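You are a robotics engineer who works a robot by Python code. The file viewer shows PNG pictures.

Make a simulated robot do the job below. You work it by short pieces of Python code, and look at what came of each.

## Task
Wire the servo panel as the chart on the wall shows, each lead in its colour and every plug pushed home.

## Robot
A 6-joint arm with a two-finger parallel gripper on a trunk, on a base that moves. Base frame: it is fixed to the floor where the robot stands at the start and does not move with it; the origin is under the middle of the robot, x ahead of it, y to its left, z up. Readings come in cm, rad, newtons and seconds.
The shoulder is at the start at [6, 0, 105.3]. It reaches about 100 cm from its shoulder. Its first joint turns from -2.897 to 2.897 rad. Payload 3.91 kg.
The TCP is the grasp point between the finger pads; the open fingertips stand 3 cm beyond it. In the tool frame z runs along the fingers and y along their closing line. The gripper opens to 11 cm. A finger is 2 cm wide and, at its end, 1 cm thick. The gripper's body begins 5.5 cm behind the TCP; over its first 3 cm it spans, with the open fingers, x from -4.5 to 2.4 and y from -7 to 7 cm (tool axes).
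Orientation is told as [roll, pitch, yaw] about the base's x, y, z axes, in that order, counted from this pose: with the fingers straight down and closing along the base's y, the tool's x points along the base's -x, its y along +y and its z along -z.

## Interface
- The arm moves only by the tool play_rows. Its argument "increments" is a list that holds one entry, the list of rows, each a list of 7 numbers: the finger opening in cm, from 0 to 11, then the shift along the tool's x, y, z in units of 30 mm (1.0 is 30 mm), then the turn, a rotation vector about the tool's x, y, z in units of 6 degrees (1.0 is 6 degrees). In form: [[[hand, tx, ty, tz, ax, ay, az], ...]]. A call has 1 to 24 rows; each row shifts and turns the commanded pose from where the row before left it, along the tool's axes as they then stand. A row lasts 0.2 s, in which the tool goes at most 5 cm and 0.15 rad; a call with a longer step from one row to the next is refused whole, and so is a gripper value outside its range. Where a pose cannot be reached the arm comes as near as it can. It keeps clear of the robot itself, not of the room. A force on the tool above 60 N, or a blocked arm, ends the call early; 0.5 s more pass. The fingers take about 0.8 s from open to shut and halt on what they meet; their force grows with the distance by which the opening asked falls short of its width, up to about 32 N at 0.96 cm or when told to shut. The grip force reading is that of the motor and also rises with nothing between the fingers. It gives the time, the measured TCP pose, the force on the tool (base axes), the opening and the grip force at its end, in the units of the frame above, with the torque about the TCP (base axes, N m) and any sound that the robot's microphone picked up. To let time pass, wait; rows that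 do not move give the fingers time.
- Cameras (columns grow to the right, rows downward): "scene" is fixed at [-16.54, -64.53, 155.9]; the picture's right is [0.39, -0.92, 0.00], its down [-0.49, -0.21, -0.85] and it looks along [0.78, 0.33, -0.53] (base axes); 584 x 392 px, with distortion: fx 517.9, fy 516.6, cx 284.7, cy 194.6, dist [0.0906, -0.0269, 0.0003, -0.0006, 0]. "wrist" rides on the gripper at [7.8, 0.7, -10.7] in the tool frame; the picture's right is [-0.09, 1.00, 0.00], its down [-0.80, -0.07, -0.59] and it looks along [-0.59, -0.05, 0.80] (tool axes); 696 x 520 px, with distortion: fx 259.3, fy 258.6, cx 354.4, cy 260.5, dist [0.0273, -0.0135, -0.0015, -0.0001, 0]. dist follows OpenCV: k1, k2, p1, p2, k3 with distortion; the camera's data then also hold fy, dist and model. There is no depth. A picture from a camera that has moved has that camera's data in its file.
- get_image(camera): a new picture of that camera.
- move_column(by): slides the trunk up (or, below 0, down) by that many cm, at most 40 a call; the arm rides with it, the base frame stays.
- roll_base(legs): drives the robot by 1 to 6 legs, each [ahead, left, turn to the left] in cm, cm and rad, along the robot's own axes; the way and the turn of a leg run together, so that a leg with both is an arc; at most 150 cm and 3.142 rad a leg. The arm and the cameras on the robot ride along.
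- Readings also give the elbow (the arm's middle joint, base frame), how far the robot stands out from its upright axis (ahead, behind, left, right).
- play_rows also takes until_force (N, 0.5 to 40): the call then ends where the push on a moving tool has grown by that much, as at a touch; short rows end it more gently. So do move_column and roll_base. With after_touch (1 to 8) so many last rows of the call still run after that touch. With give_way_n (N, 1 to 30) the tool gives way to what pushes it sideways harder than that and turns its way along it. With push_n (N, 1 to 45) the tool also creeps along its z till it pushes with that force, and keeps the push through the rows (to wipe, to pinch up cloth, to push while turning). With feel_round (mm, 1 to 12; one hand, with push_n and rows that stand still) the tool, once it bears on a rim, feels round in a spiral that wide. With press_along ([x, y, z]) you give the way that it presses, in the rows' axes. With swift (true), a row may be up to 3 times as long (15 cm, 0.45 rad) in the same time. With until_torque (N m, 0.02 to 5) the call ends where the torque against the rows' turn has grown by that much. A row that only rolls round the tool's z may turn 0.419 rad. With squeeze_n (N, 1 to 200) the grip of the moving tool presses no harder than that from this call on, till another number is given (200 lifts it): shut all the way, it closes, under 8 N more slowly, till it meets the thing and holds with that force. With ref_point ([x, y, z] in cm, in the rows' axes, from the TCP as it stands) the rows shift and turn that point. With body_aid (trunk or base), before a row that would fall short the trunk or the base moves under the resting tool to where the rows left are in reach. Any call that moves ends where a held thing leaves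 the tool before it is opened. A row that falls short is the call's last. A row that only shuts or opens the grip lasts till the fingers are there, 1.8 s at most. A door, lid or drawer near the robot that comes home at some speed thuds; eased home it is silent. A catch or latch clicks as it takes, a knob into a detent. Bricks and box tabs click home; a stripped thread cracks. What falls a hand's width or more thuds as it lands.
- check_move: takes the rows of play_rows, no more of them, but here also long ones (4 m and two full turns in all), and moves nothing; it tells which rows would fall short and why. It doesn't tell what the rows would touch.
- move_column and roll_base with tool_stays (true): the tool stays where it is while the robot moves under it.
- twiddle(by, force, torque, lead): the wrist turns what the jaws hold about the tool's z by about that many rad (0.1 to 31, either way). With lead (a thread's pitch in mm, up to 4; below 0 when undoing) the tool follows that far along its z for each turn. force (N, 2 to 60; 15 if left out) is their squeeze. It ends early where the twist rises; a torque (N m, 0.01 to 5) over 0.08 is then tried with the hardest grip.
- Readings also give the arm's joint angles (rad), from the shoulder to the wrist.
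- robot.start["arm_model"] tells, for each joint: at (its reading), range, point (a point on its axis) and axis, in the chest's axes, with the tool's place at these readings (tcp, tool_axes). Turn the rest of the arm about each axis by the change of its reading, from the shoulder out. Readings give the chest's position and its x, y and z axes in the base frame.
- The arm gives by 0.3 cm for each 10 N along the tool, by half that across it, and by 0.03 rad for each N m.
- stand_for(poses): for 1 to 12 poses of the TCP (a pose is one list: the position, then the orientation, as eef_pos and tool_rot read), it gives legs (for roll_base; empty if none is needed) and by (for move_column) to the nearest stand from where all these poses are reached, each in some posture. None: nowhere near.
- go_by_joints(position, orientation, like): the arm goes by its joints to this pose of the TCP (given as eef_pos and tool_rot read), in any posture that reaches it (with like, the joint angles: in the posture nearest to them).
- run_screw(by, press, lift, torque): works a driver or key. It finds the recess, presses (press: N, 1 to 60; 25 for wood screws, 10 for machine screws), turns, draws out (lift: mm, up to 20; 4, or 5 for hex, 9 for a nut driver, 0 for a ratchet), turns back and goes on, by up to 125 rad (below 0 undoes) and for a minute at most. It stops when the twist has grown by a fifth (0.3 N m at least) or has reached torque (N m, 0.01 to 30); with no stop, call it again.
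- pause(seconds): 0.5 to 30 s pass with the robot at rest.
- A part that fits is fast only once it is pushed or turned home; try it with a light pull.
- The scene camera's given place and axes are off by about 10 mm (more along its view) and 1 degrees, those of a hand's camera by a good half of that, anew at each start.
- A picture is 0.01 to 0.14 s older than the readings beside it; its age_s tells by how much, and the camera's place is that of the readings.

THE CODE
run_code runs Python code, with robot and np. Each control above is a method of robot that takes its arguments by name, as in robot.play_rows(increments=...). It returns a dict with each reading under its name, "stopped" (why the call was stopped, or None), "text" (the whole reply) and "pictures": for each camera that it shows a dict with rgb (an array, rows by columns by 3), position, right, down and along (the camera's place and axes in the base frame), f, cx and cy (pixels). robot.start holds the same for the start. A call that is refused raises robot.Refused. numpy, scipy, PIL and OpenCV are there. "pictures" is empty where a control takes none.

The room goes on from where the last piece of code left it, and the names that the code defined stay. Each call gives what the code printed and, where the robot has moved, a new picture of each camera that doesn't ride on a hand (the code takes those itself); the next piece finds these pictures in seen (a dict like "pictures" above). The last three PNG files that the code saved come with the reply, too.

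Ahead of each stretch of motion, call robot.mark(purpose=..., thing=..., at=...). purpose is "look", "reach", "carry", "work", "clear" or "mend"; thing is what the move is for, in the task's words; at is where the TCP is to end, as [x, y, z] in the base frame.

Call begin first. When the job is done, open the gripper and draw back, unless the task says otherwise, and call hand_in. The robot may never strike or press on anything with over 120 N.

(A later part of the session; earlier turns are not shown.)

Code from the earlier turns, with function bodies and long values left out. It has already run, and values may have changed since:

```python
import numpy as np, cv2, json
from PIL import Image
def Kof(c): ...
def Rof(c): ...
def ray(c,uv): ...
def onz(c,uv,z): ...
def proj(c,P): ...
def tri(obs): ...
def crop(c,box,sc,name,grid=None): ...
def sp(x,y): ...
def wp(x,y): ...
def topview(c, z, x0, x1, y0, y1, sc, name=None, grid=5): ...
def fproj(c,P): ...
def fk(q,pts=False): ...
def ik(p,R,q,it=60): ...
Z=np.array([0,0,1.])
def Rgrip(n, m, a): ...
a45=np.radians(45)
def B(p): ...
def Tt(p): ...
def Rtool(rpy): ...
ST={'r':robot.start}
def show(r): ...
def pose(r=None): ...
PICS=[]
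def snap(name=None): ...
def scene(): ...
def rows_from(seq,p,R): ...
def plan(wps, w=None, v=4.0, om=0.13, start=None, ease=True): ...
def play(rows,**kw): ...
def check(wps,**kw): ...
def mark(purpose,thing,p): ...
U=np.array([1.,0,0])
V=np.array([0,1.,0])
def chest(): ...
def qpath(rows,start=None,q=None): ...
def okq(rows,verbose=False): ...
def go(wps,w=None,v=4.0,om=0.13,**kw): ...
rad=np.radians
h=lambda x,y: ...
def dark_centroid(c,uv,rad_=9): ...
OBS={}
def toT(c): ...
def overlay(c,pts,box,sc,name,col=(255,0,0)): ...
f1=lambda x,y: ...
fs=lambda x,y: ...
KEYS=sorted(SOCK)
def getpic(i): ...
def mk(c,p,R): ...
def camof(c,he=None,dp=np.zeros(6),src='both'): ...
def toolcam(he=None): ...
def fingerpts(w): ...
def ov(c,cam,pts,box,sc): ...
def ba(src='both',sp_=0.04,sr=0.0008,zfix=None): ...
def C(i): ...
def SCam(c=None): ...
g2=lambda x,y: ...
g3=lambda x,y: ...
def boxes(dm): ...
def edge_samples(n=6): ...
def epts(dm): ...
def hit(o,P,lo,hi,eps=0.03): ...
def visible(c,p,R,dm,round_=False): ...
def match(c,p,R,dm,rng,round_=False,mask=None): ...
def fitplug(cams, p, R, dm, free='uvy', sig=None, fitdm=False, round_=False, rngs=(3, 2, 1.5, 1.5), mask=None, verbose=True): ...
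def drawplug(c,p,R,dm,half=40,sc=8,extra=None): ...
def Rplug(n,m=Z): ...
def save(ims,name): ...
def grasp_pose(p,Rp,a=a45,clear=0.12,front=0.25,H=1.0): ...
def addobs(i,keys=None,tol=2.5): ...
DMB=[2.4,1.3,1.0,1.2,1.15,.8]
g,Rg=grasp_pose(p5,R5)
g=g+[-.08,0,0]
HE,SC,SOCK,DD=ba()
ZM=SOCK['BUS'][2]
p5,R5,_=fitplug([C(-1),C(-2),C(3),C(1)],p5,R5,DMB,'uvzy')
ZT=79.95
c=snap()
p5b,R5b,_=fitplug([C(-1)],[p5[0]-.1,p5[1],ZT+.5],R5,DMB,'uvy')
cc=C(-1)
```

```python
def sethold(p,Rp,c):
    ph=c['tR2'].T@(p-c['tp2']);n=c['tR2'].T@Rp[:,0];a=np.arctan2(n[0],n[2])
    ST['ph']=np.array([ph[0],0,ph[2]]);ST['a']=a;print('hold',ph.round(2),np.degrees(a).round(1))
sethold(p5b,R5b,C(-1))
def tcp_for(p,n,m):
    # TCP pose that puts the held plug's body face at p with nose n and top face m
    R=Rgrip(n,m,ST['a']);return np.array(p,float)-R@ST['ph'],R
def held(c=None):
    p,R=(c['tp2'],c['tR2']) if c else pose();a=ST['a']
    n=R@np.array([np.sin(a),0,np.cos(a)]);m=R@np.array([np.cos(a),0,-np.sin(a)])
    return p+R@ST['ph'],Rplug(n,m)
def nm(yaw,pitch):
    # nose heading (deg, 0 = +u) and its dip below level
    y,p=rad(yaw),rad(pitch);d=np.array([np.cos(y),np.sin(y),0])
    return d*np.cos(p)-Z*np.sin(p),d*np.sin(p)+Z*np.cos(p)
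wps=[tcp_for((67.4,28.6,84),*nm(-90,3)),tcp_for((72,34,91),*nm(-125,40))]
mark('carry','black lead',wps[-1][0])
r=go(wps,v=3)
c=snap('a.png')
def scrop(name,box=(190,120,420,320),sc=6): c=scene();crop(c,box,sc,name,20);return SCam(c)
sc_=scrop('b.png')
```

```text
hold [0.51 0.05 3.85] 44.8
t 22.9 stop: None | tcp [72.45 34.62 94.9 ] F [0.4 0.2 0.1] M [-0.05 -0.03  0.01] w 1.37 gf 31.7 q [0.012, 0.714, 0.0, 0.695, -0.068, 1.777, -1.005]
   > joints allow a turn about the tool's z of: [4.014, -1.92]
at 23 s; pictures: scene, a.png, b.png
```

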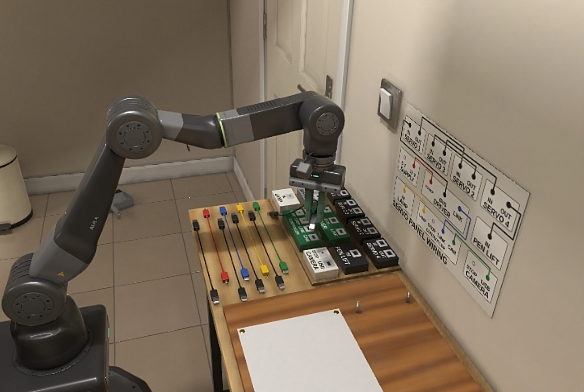

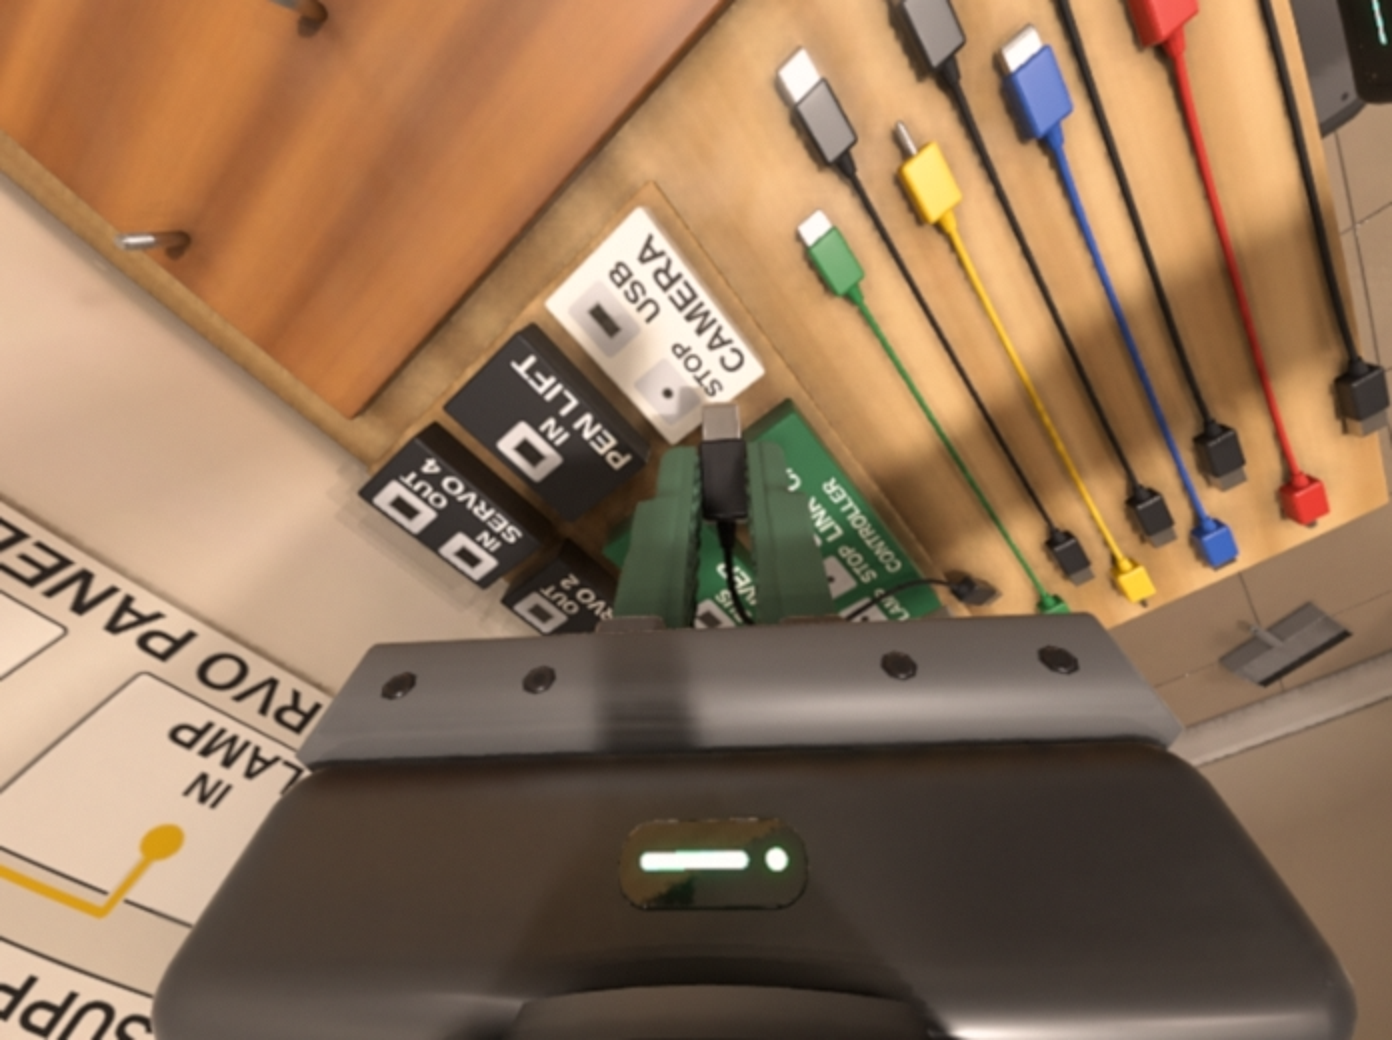

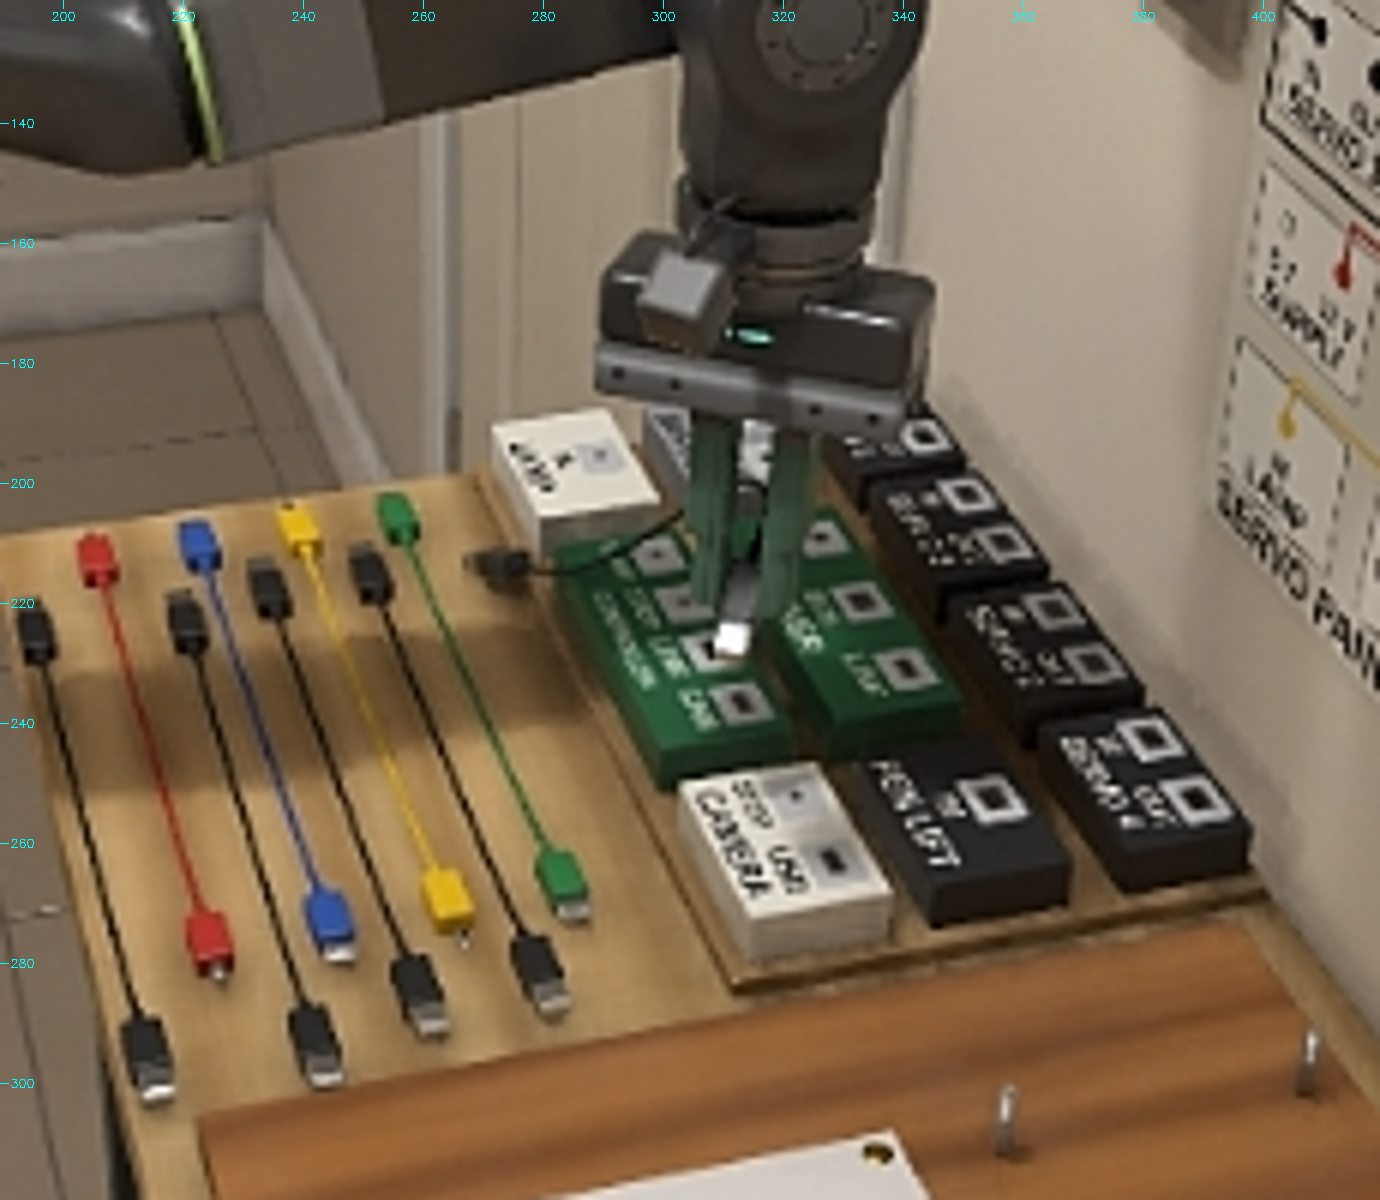

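```python
PAN=0.003  # panel heading in the table frame
MI=-np.array([np.cos(PAN),-np.sin(PAN),0])
wps=[tcp_for((76,34,96),*nm(-150,65)),tcp_for((83,33,97),-Z,MI)]
mark('carry','black lead',wps[-1][0])
r=go(wps,v=2.5,om=.1)
c=snap('a.png');sc_=scrop('b.png')
```

```text
t 26.1 stop: None | tcp [ 80.59  32.9  100.07] F [ 0.1 -0.1  0.5] M [0.01 0.   0.  ] w 1.37 gf 31.8 q [0.073, 0.534, 0.0, 0.974, 0.084, 0.852, -0.113]
   > joints allow a turn about the tool's z of: [3.142, -2.793]
at 26 s; pictures: scene, a.png, b.png
```

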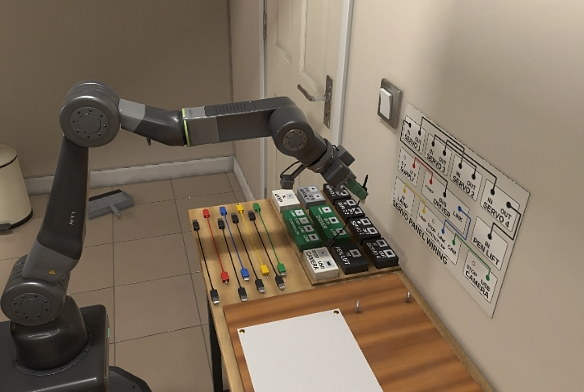

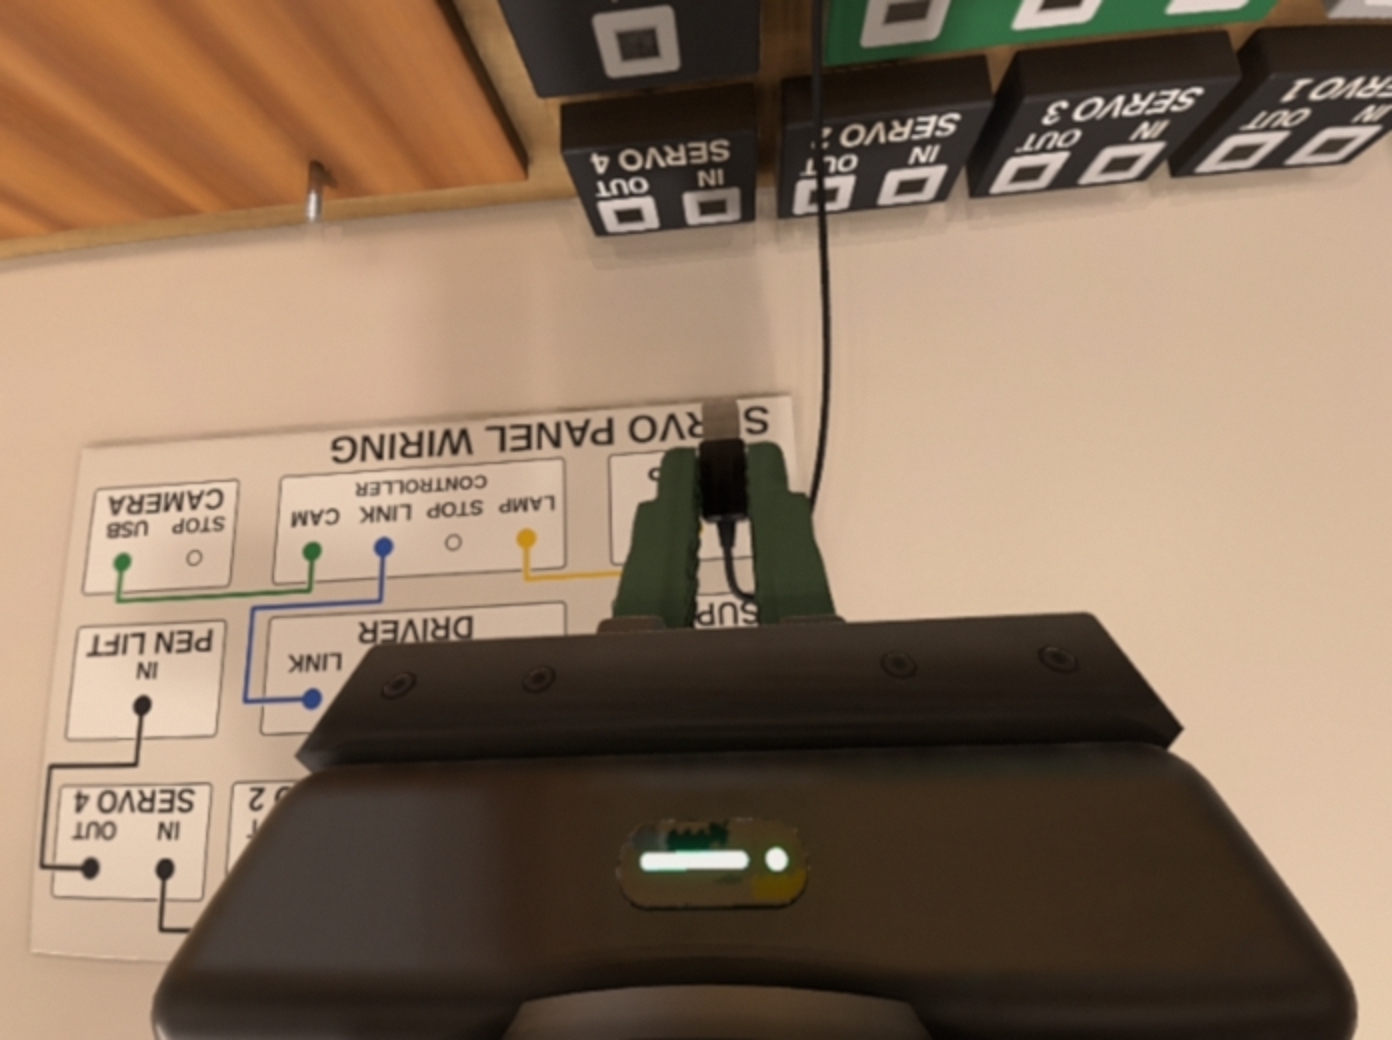

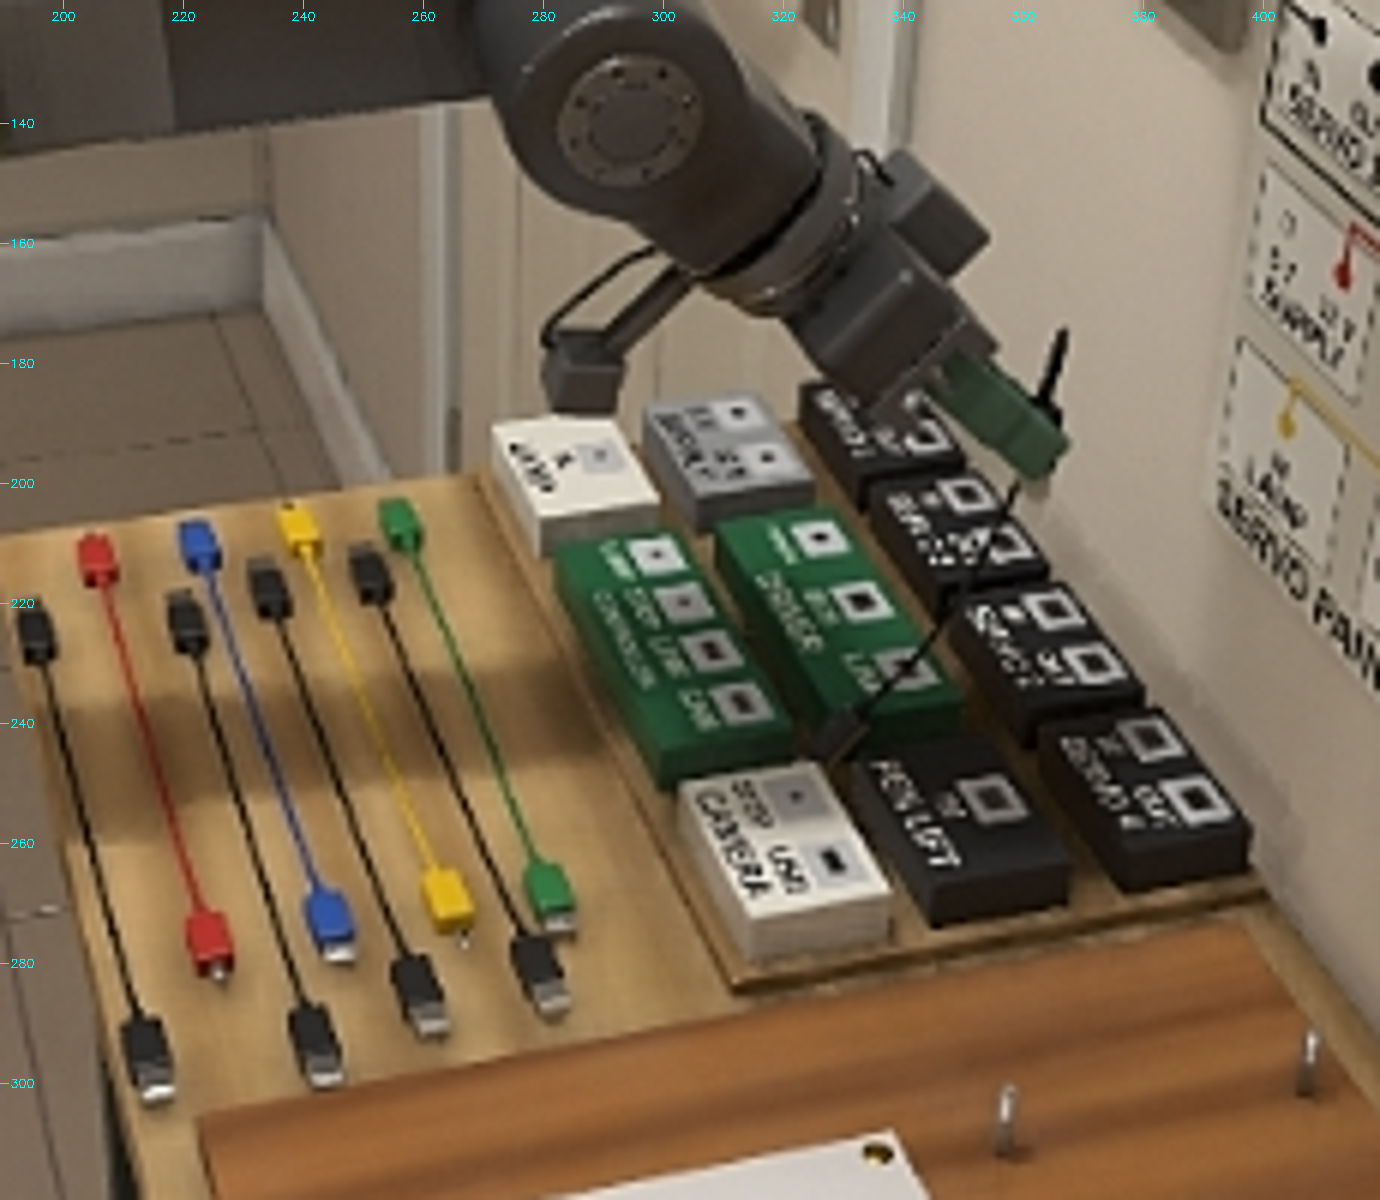

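```python
wps=[tcp_for((82.5,35,101),*nm(-170,86)),tcp_for((80.5,46.5,101),*nm(-120,68))]
mark('carry','black lead',wps[-1][0])
r=go(wps,v=2.0,om=.08)
c=snap('a.png');sc_=scrop('b.png')
```

```text
t 29.6 stop: None | tcp [ 79.9   45.76 104.61] F [ 1.  -0.4 -0.7] M [ 0.02 -0.01  0.  ] w 1.37 gf 32.1 q [-0.03, 0.833, 0.0, 0.183, 0.354, 1.897, -0.88]
   > joints allow a turn about the tool's z of: [3.84, -2.094]
at 31 s; pictures: scene, a.png, b.png
```

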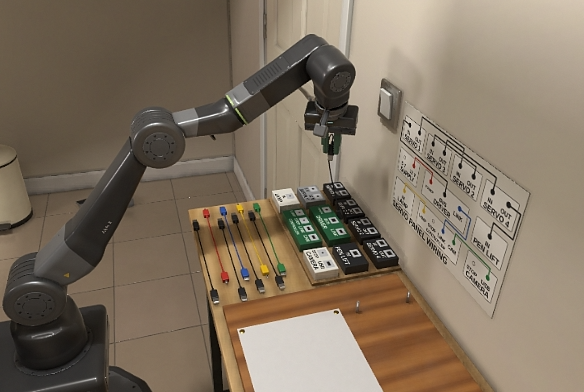

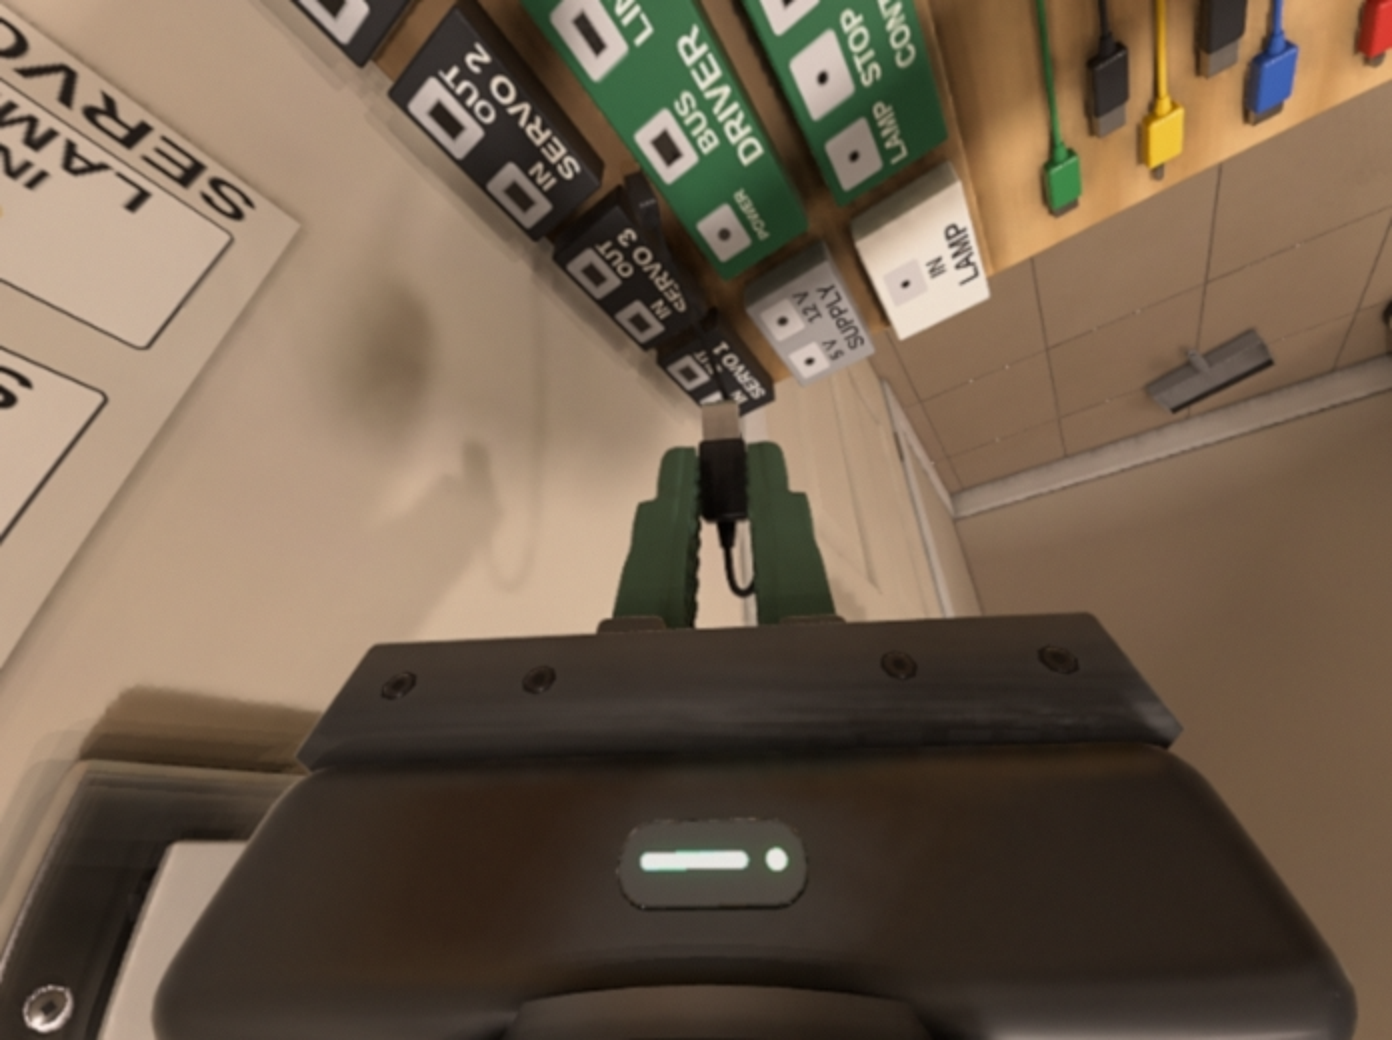

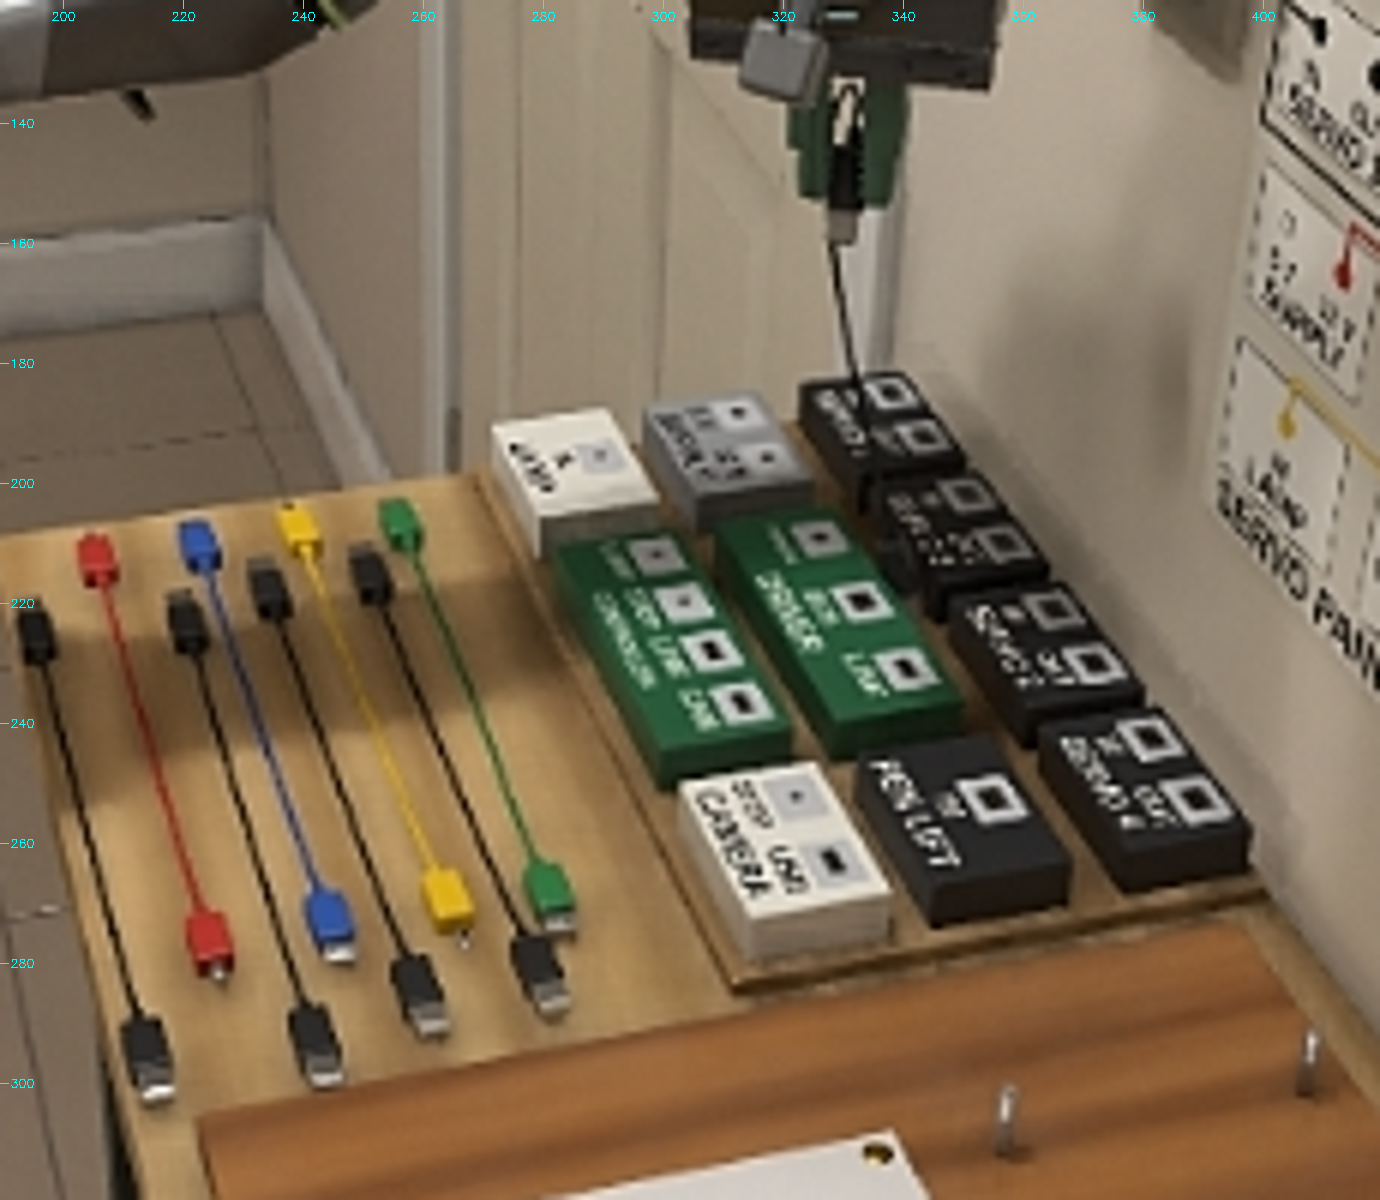

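```python
import time
ims=[];ims2=[]
for i in range(4):
    c=snap();s=scene()
    ims.append((255*(np.array(Image.fromarray(c['rgb']).crop((290,50,410,230)).resize((360,540),Image.BICUBIC))/255.)**.6).astype(np.uint8))
    ims2.append((255*(np.array(Image.fromarray(s['rgb']).crop((300,130,360,230)).resize((360,600),Image.BICUBIC))/255.)**.6).astype(np.uint8))
    time.sleep(.15)
Image.fromarray(np.vstack([np.hstack(ims),np.hstack(ims2)])).save('a.png')
```

```text
at 31 s; pictures: a.png
```

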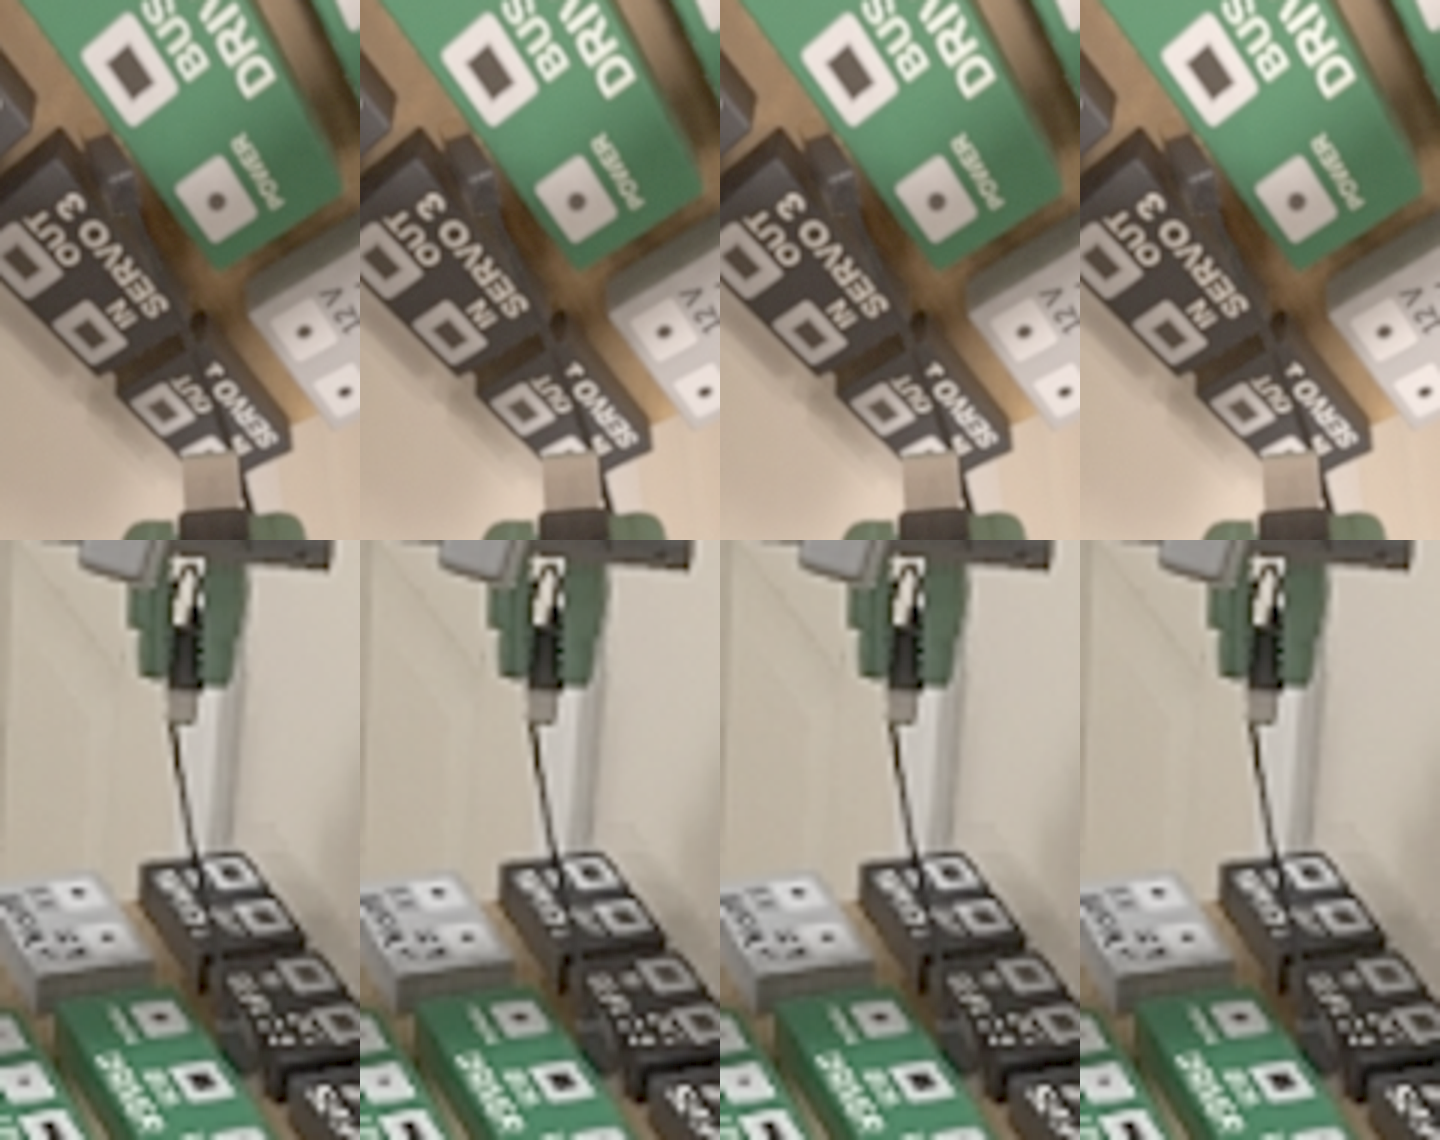

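```python
del PICS[-3:]
c=C(-1);s=SCam(scene())
print(tri([(c,(330.3,109.5)),(s,(336.5,210.8))]))
print(tri([(c,(319,91)),(s,(341,218))]))
p,R=pose();mark('carry','black lead',p+[0,0,4.5])
r=robot.move_column(by=4.5);ST['r']=r;show(r)
r=robot.pause(seconds=1.0);ST['r']=r
c=snap('a.png');sc_=scrop('b.png',(190,100,420,300))
```

```text
(array([83.4248563 , 46.69126634, 84.42464265]), [array([ 1.5, -0.8]), array([ 0.7, -0.1])])
(array([83.89671133, 45.11469256, 83.11612727]), [array([-0.4,  0.2]), array([-0.2,  0. ])])
t 32.0 stop: None | tcp [ 79.94  45.79 109.06] F [-0.   0.4 -0.7] M [ 0.    0.   -0.01] w 1.37 gf 32.5 q [-0.03, 0.833, 0.0, 0.187, 0.354, 1.894, -0.88]
at 35 s; pictures: scene, a.png, b.png
```

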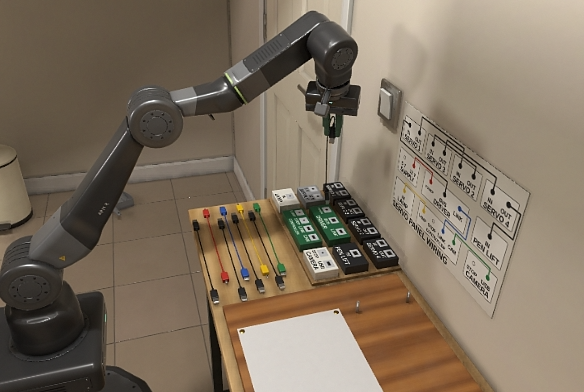

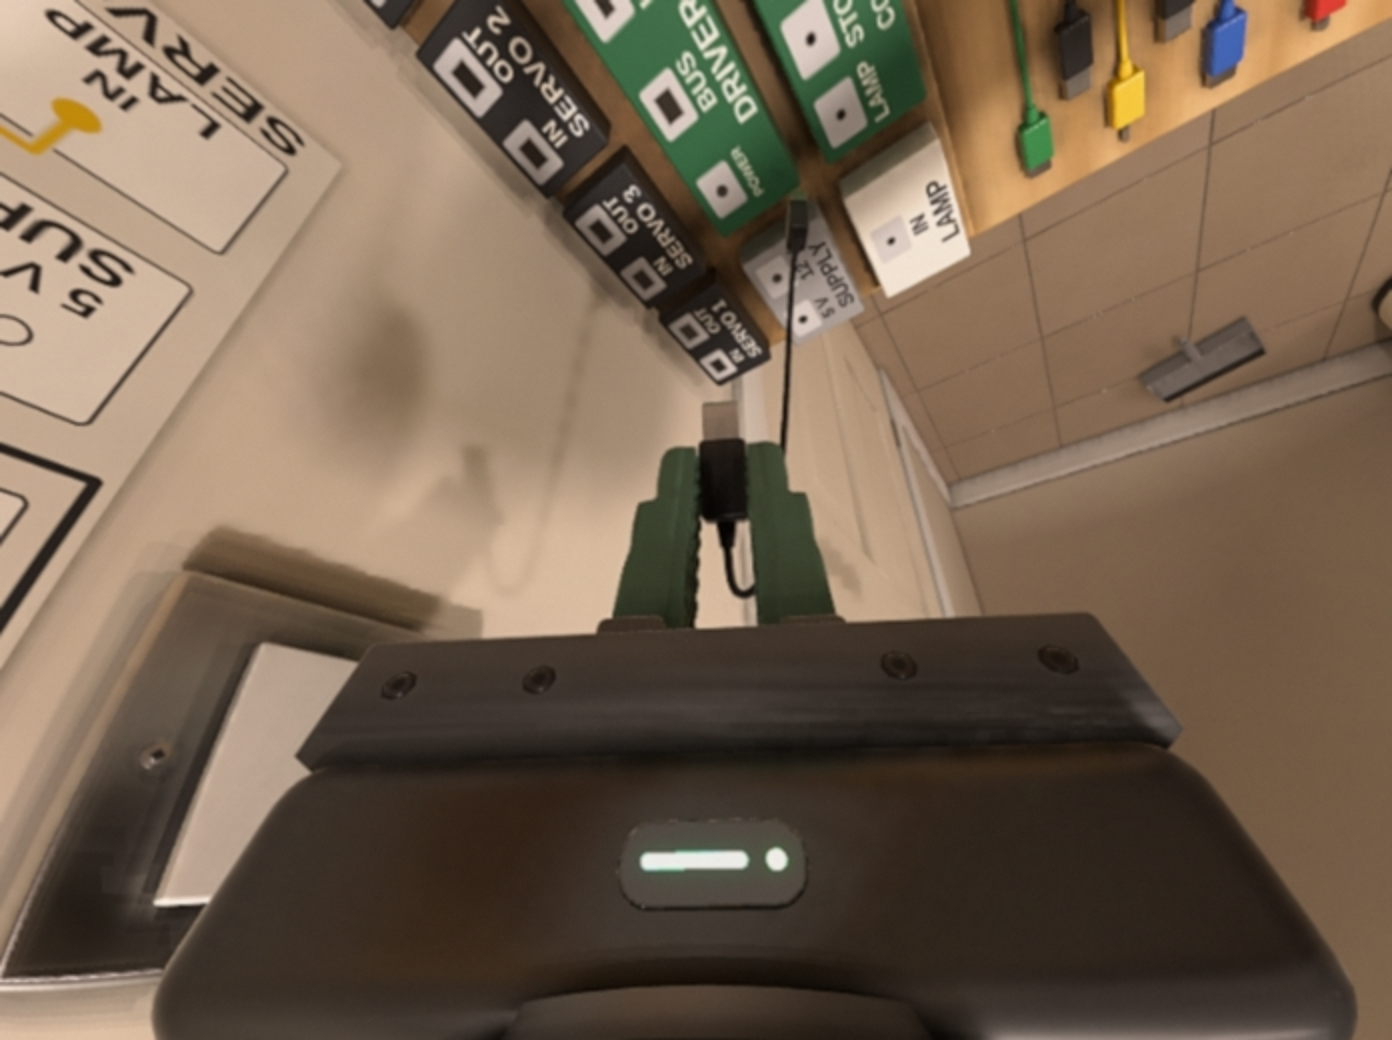

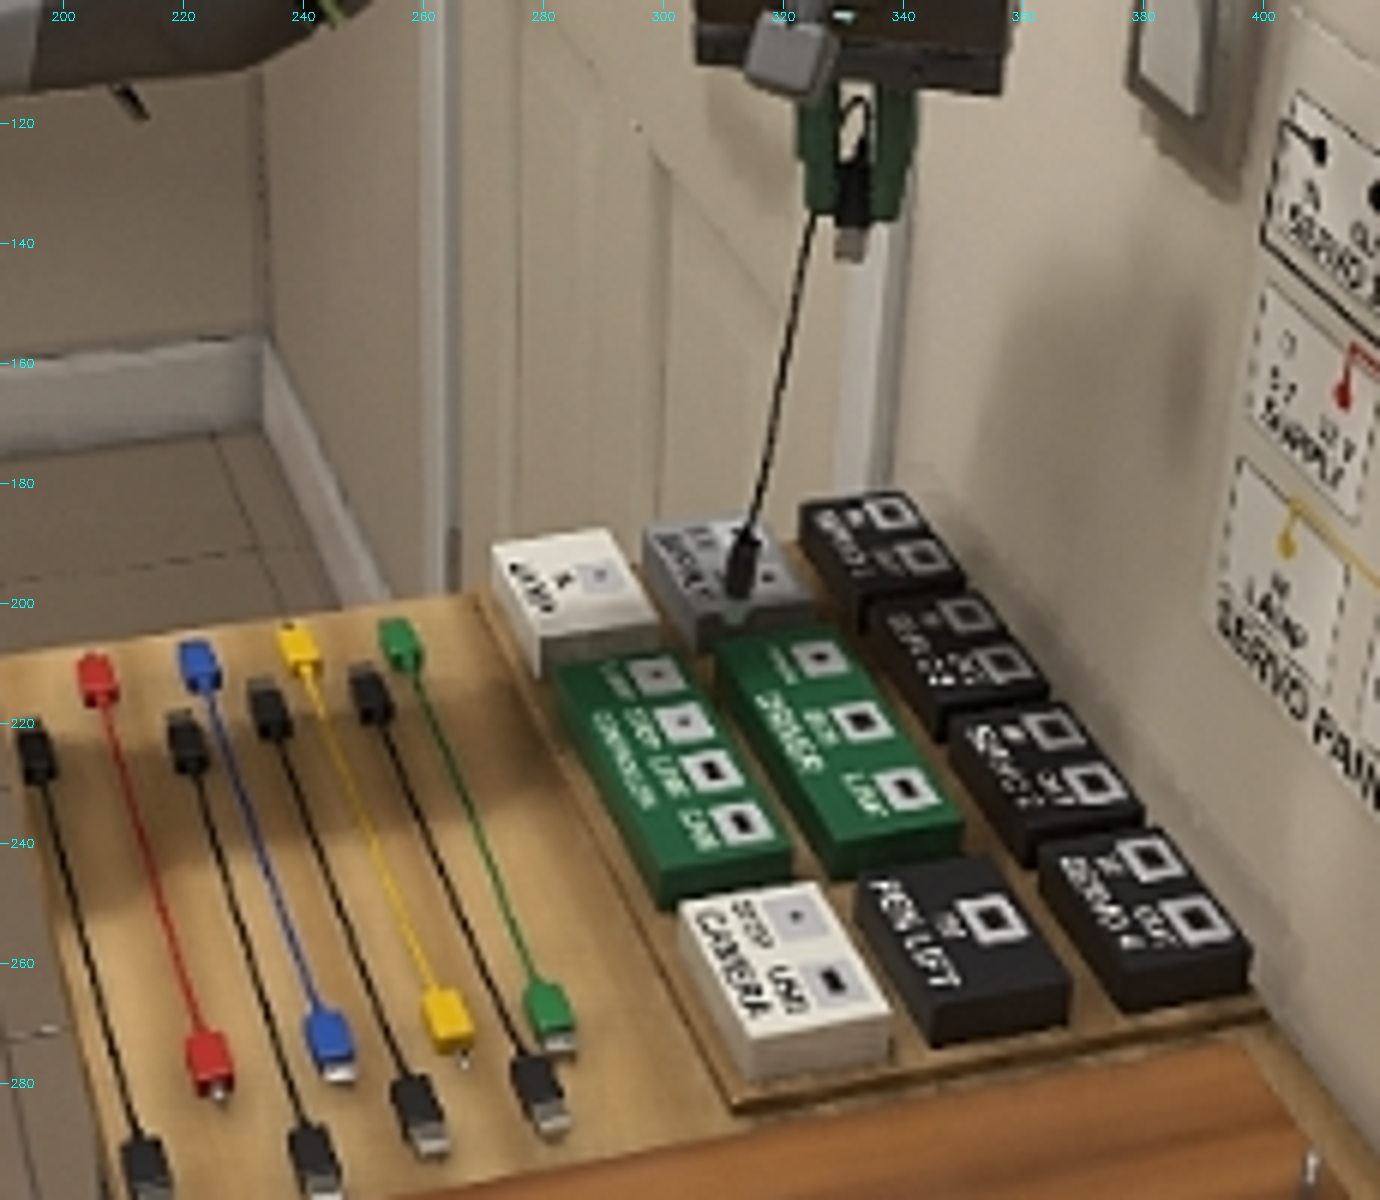

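```python
r=robot.pause(seconds=2.0);ST['r']=r
ims=[];ims2=[]
for i in range(5):
    c=snap();s=scene()
    ims.append((255*(np.array(Image.fromarray(c['rgb']).crop((330,50,425,200)).resize((285,450),Image.BICUBIC))/255.)**.7).astype(np.uint8))
    ims2.append((255*(np.array(Image.fromarray(s['rgb']).crop((295,150,352,230)).resize((285,400),Image.BICUBIC))/255.)**.7).astype(np.uint8))
Image.fromarray(np.vstack([np.hstack(ims),np.hstack(ims2)])).save('a.png')
del PICS[-4:]
```

```text
at 40 s; pictures: scene, a.png
```

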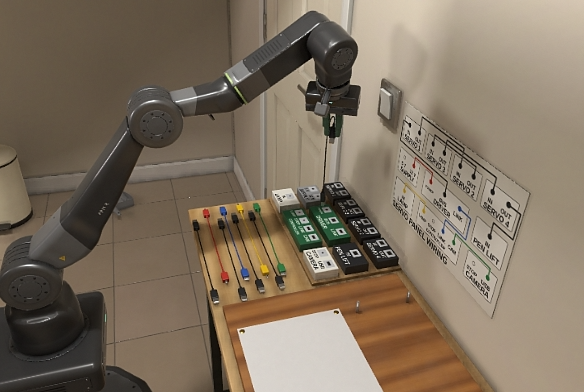

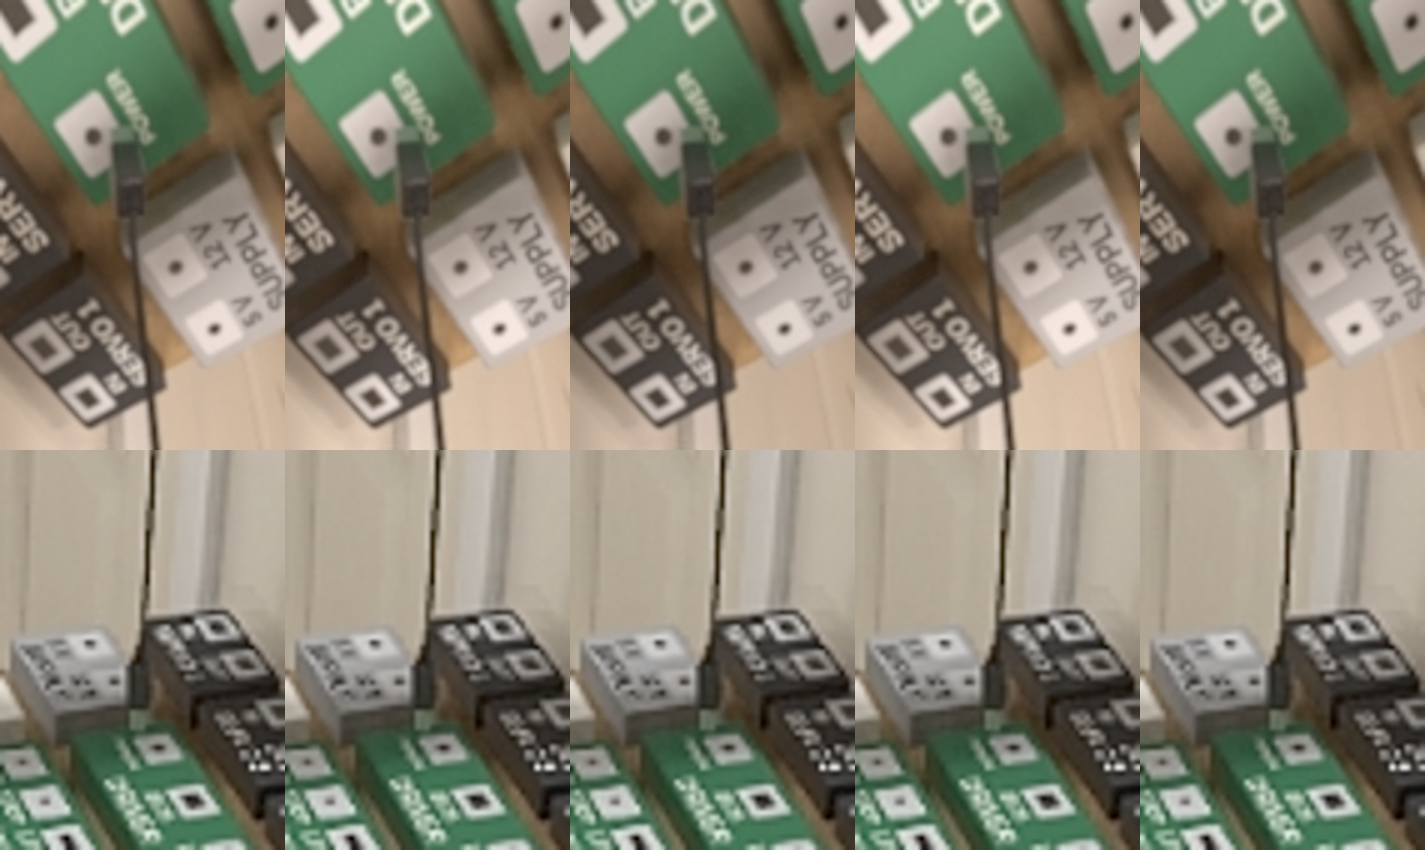

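```python
c=snap();c=C(-1);s=SCam(scene())
P,e=tri([(c,(371.8,96.5)),(s,(322,201.3))]);print(P,e)
P2,e=tri([(c,(373,119)),(s,(322.8,192.5))]);print(P2,e)
DMB=[2.4,1.38,1.0,1.2,1.17,.8]
ims=[]
for yaw in (0,45,90,135):
    Rp=Rplug(-Z,(np.cos(rad(yaw)),np.sin(rad(yaw)),0))
    p,R,_=fitplug([c,s],P,Rp,DMB,'uvzypr')
    ims.append(np.vstack([drawplug(c,p,R,DMB,22,8),drawplug(s,p,R,DMB,11,16)]))
save(ims,'a.png')
```

```text
[80.16659595 49.40518533 86.10013442] [array([-0.5,  0.1]), array([-0.2, -0. ])]
[80.81162497 50.66401444 87.88809067] [array([ 0.2, -0.1]), array([0.1, 0. ])]
plug [80.25 49.39 86.43] nose [ 0.057 -0.023 -0.998] wide [0.41  0.912 0.003] n 90 mad 0.2 sd [0.033 0.058 0.08  0.321 0.013 0.32 ] 
plug [80.09 49.62 86.05] nose [-0.289 -0.278 -0.916] wide [-0.807  0.586  0.077] n 84 mad 0.3 sd [0.052 0.083 0.106 0.136 0.088 0.157] 
plug [80.41 49.11 86.02] nose [ 0.108 -0.081 -0.991] wide [-0.935  0.329 -0.129] n 75 mad 0.18 sd [0.041 0.076 0.113 0.35  0.021 0.349] 
plug [80.1  49.03 86.67] nose [ 0.055 -0.03  -0.998] wide [-0.421 -0.907  0.004] n 88 mad 0.2 sd [0.046 0.096 0.096 0.334 0.014 0.333]
at 40 s; pictures: a.png
```

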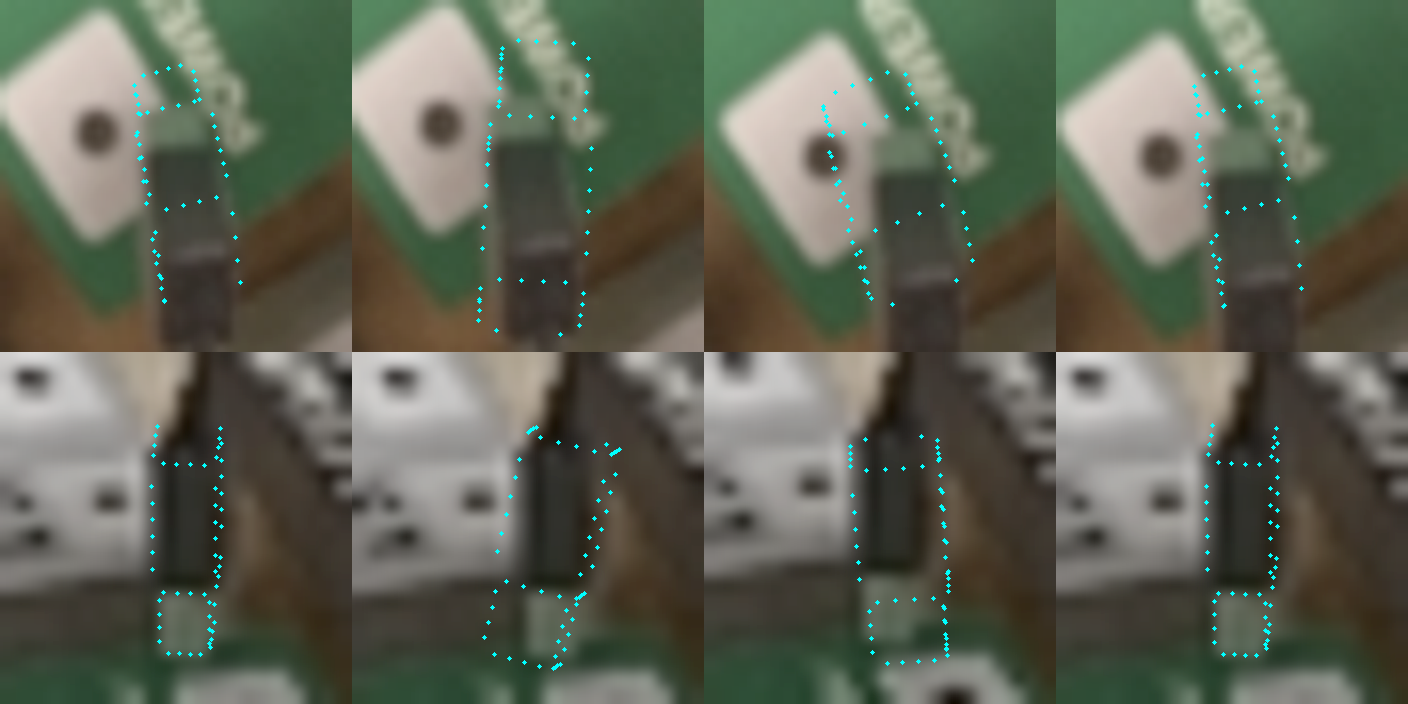

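```python
wps=[tcp_for((79.0,47.0,105.2),*nm(-148,74)),tcp_for((79.0,46.8,103.6),*nm(-152,75))]
mark('carry','black lead',tcp_for((85,32.7,91),-Z,MI)[0])
r=go(wps,v=.5,om=.05)
c=snap();s=SCam(scene());a1=drawplug(C(-1),np.array([80.2,49.4,84.6]),Rplug(-Z,U),DMB,40,6,);a2=drawplug(s,np.array([80.2,49.4,84.6]),Rplug(-Z,U),DMB,20,12)
save([a1,a2],'c.png')
wps=[tcp_for((79.8,41.5,102.4),*nm(-156,78)),tcp_for((81.5,35.5,97.5),*nm(-166,84)),tcp_for((85,32.8,91),-Z,MI)]
r=go(wps,v=1.6,om=.07)
c=snap('a.png');sc_=scrop('b.png')
```

```text
t 43.1 stop: None | tcp [ 77.68  45.92 107.25] F [ 0.3  0.2 -0.1] M [ 0.01  0.02 -0.02] w 1.37 gf 32.1 q [-0.077, 0.569, 0.0, 0.735, 0.215, 1.356, -0.428]
   > joints allow a turn about the tool's z of: [3.316, -2.443]
t 46.7 stop: None | tcp [82.75 32.88 94.17] F [ 0.1 -0.3  0. ] M [-0.    0.03 -0.03] w 1.37 gf 32.2 q [0.068, 0.634, 0.0, 1.107, 0.091, 0.623, -0.129]
   > joints allow a turn about the tool's z of: [3.142, -2.793]
at 47 s; pictures: scene, c.png, a.png, b.png
```

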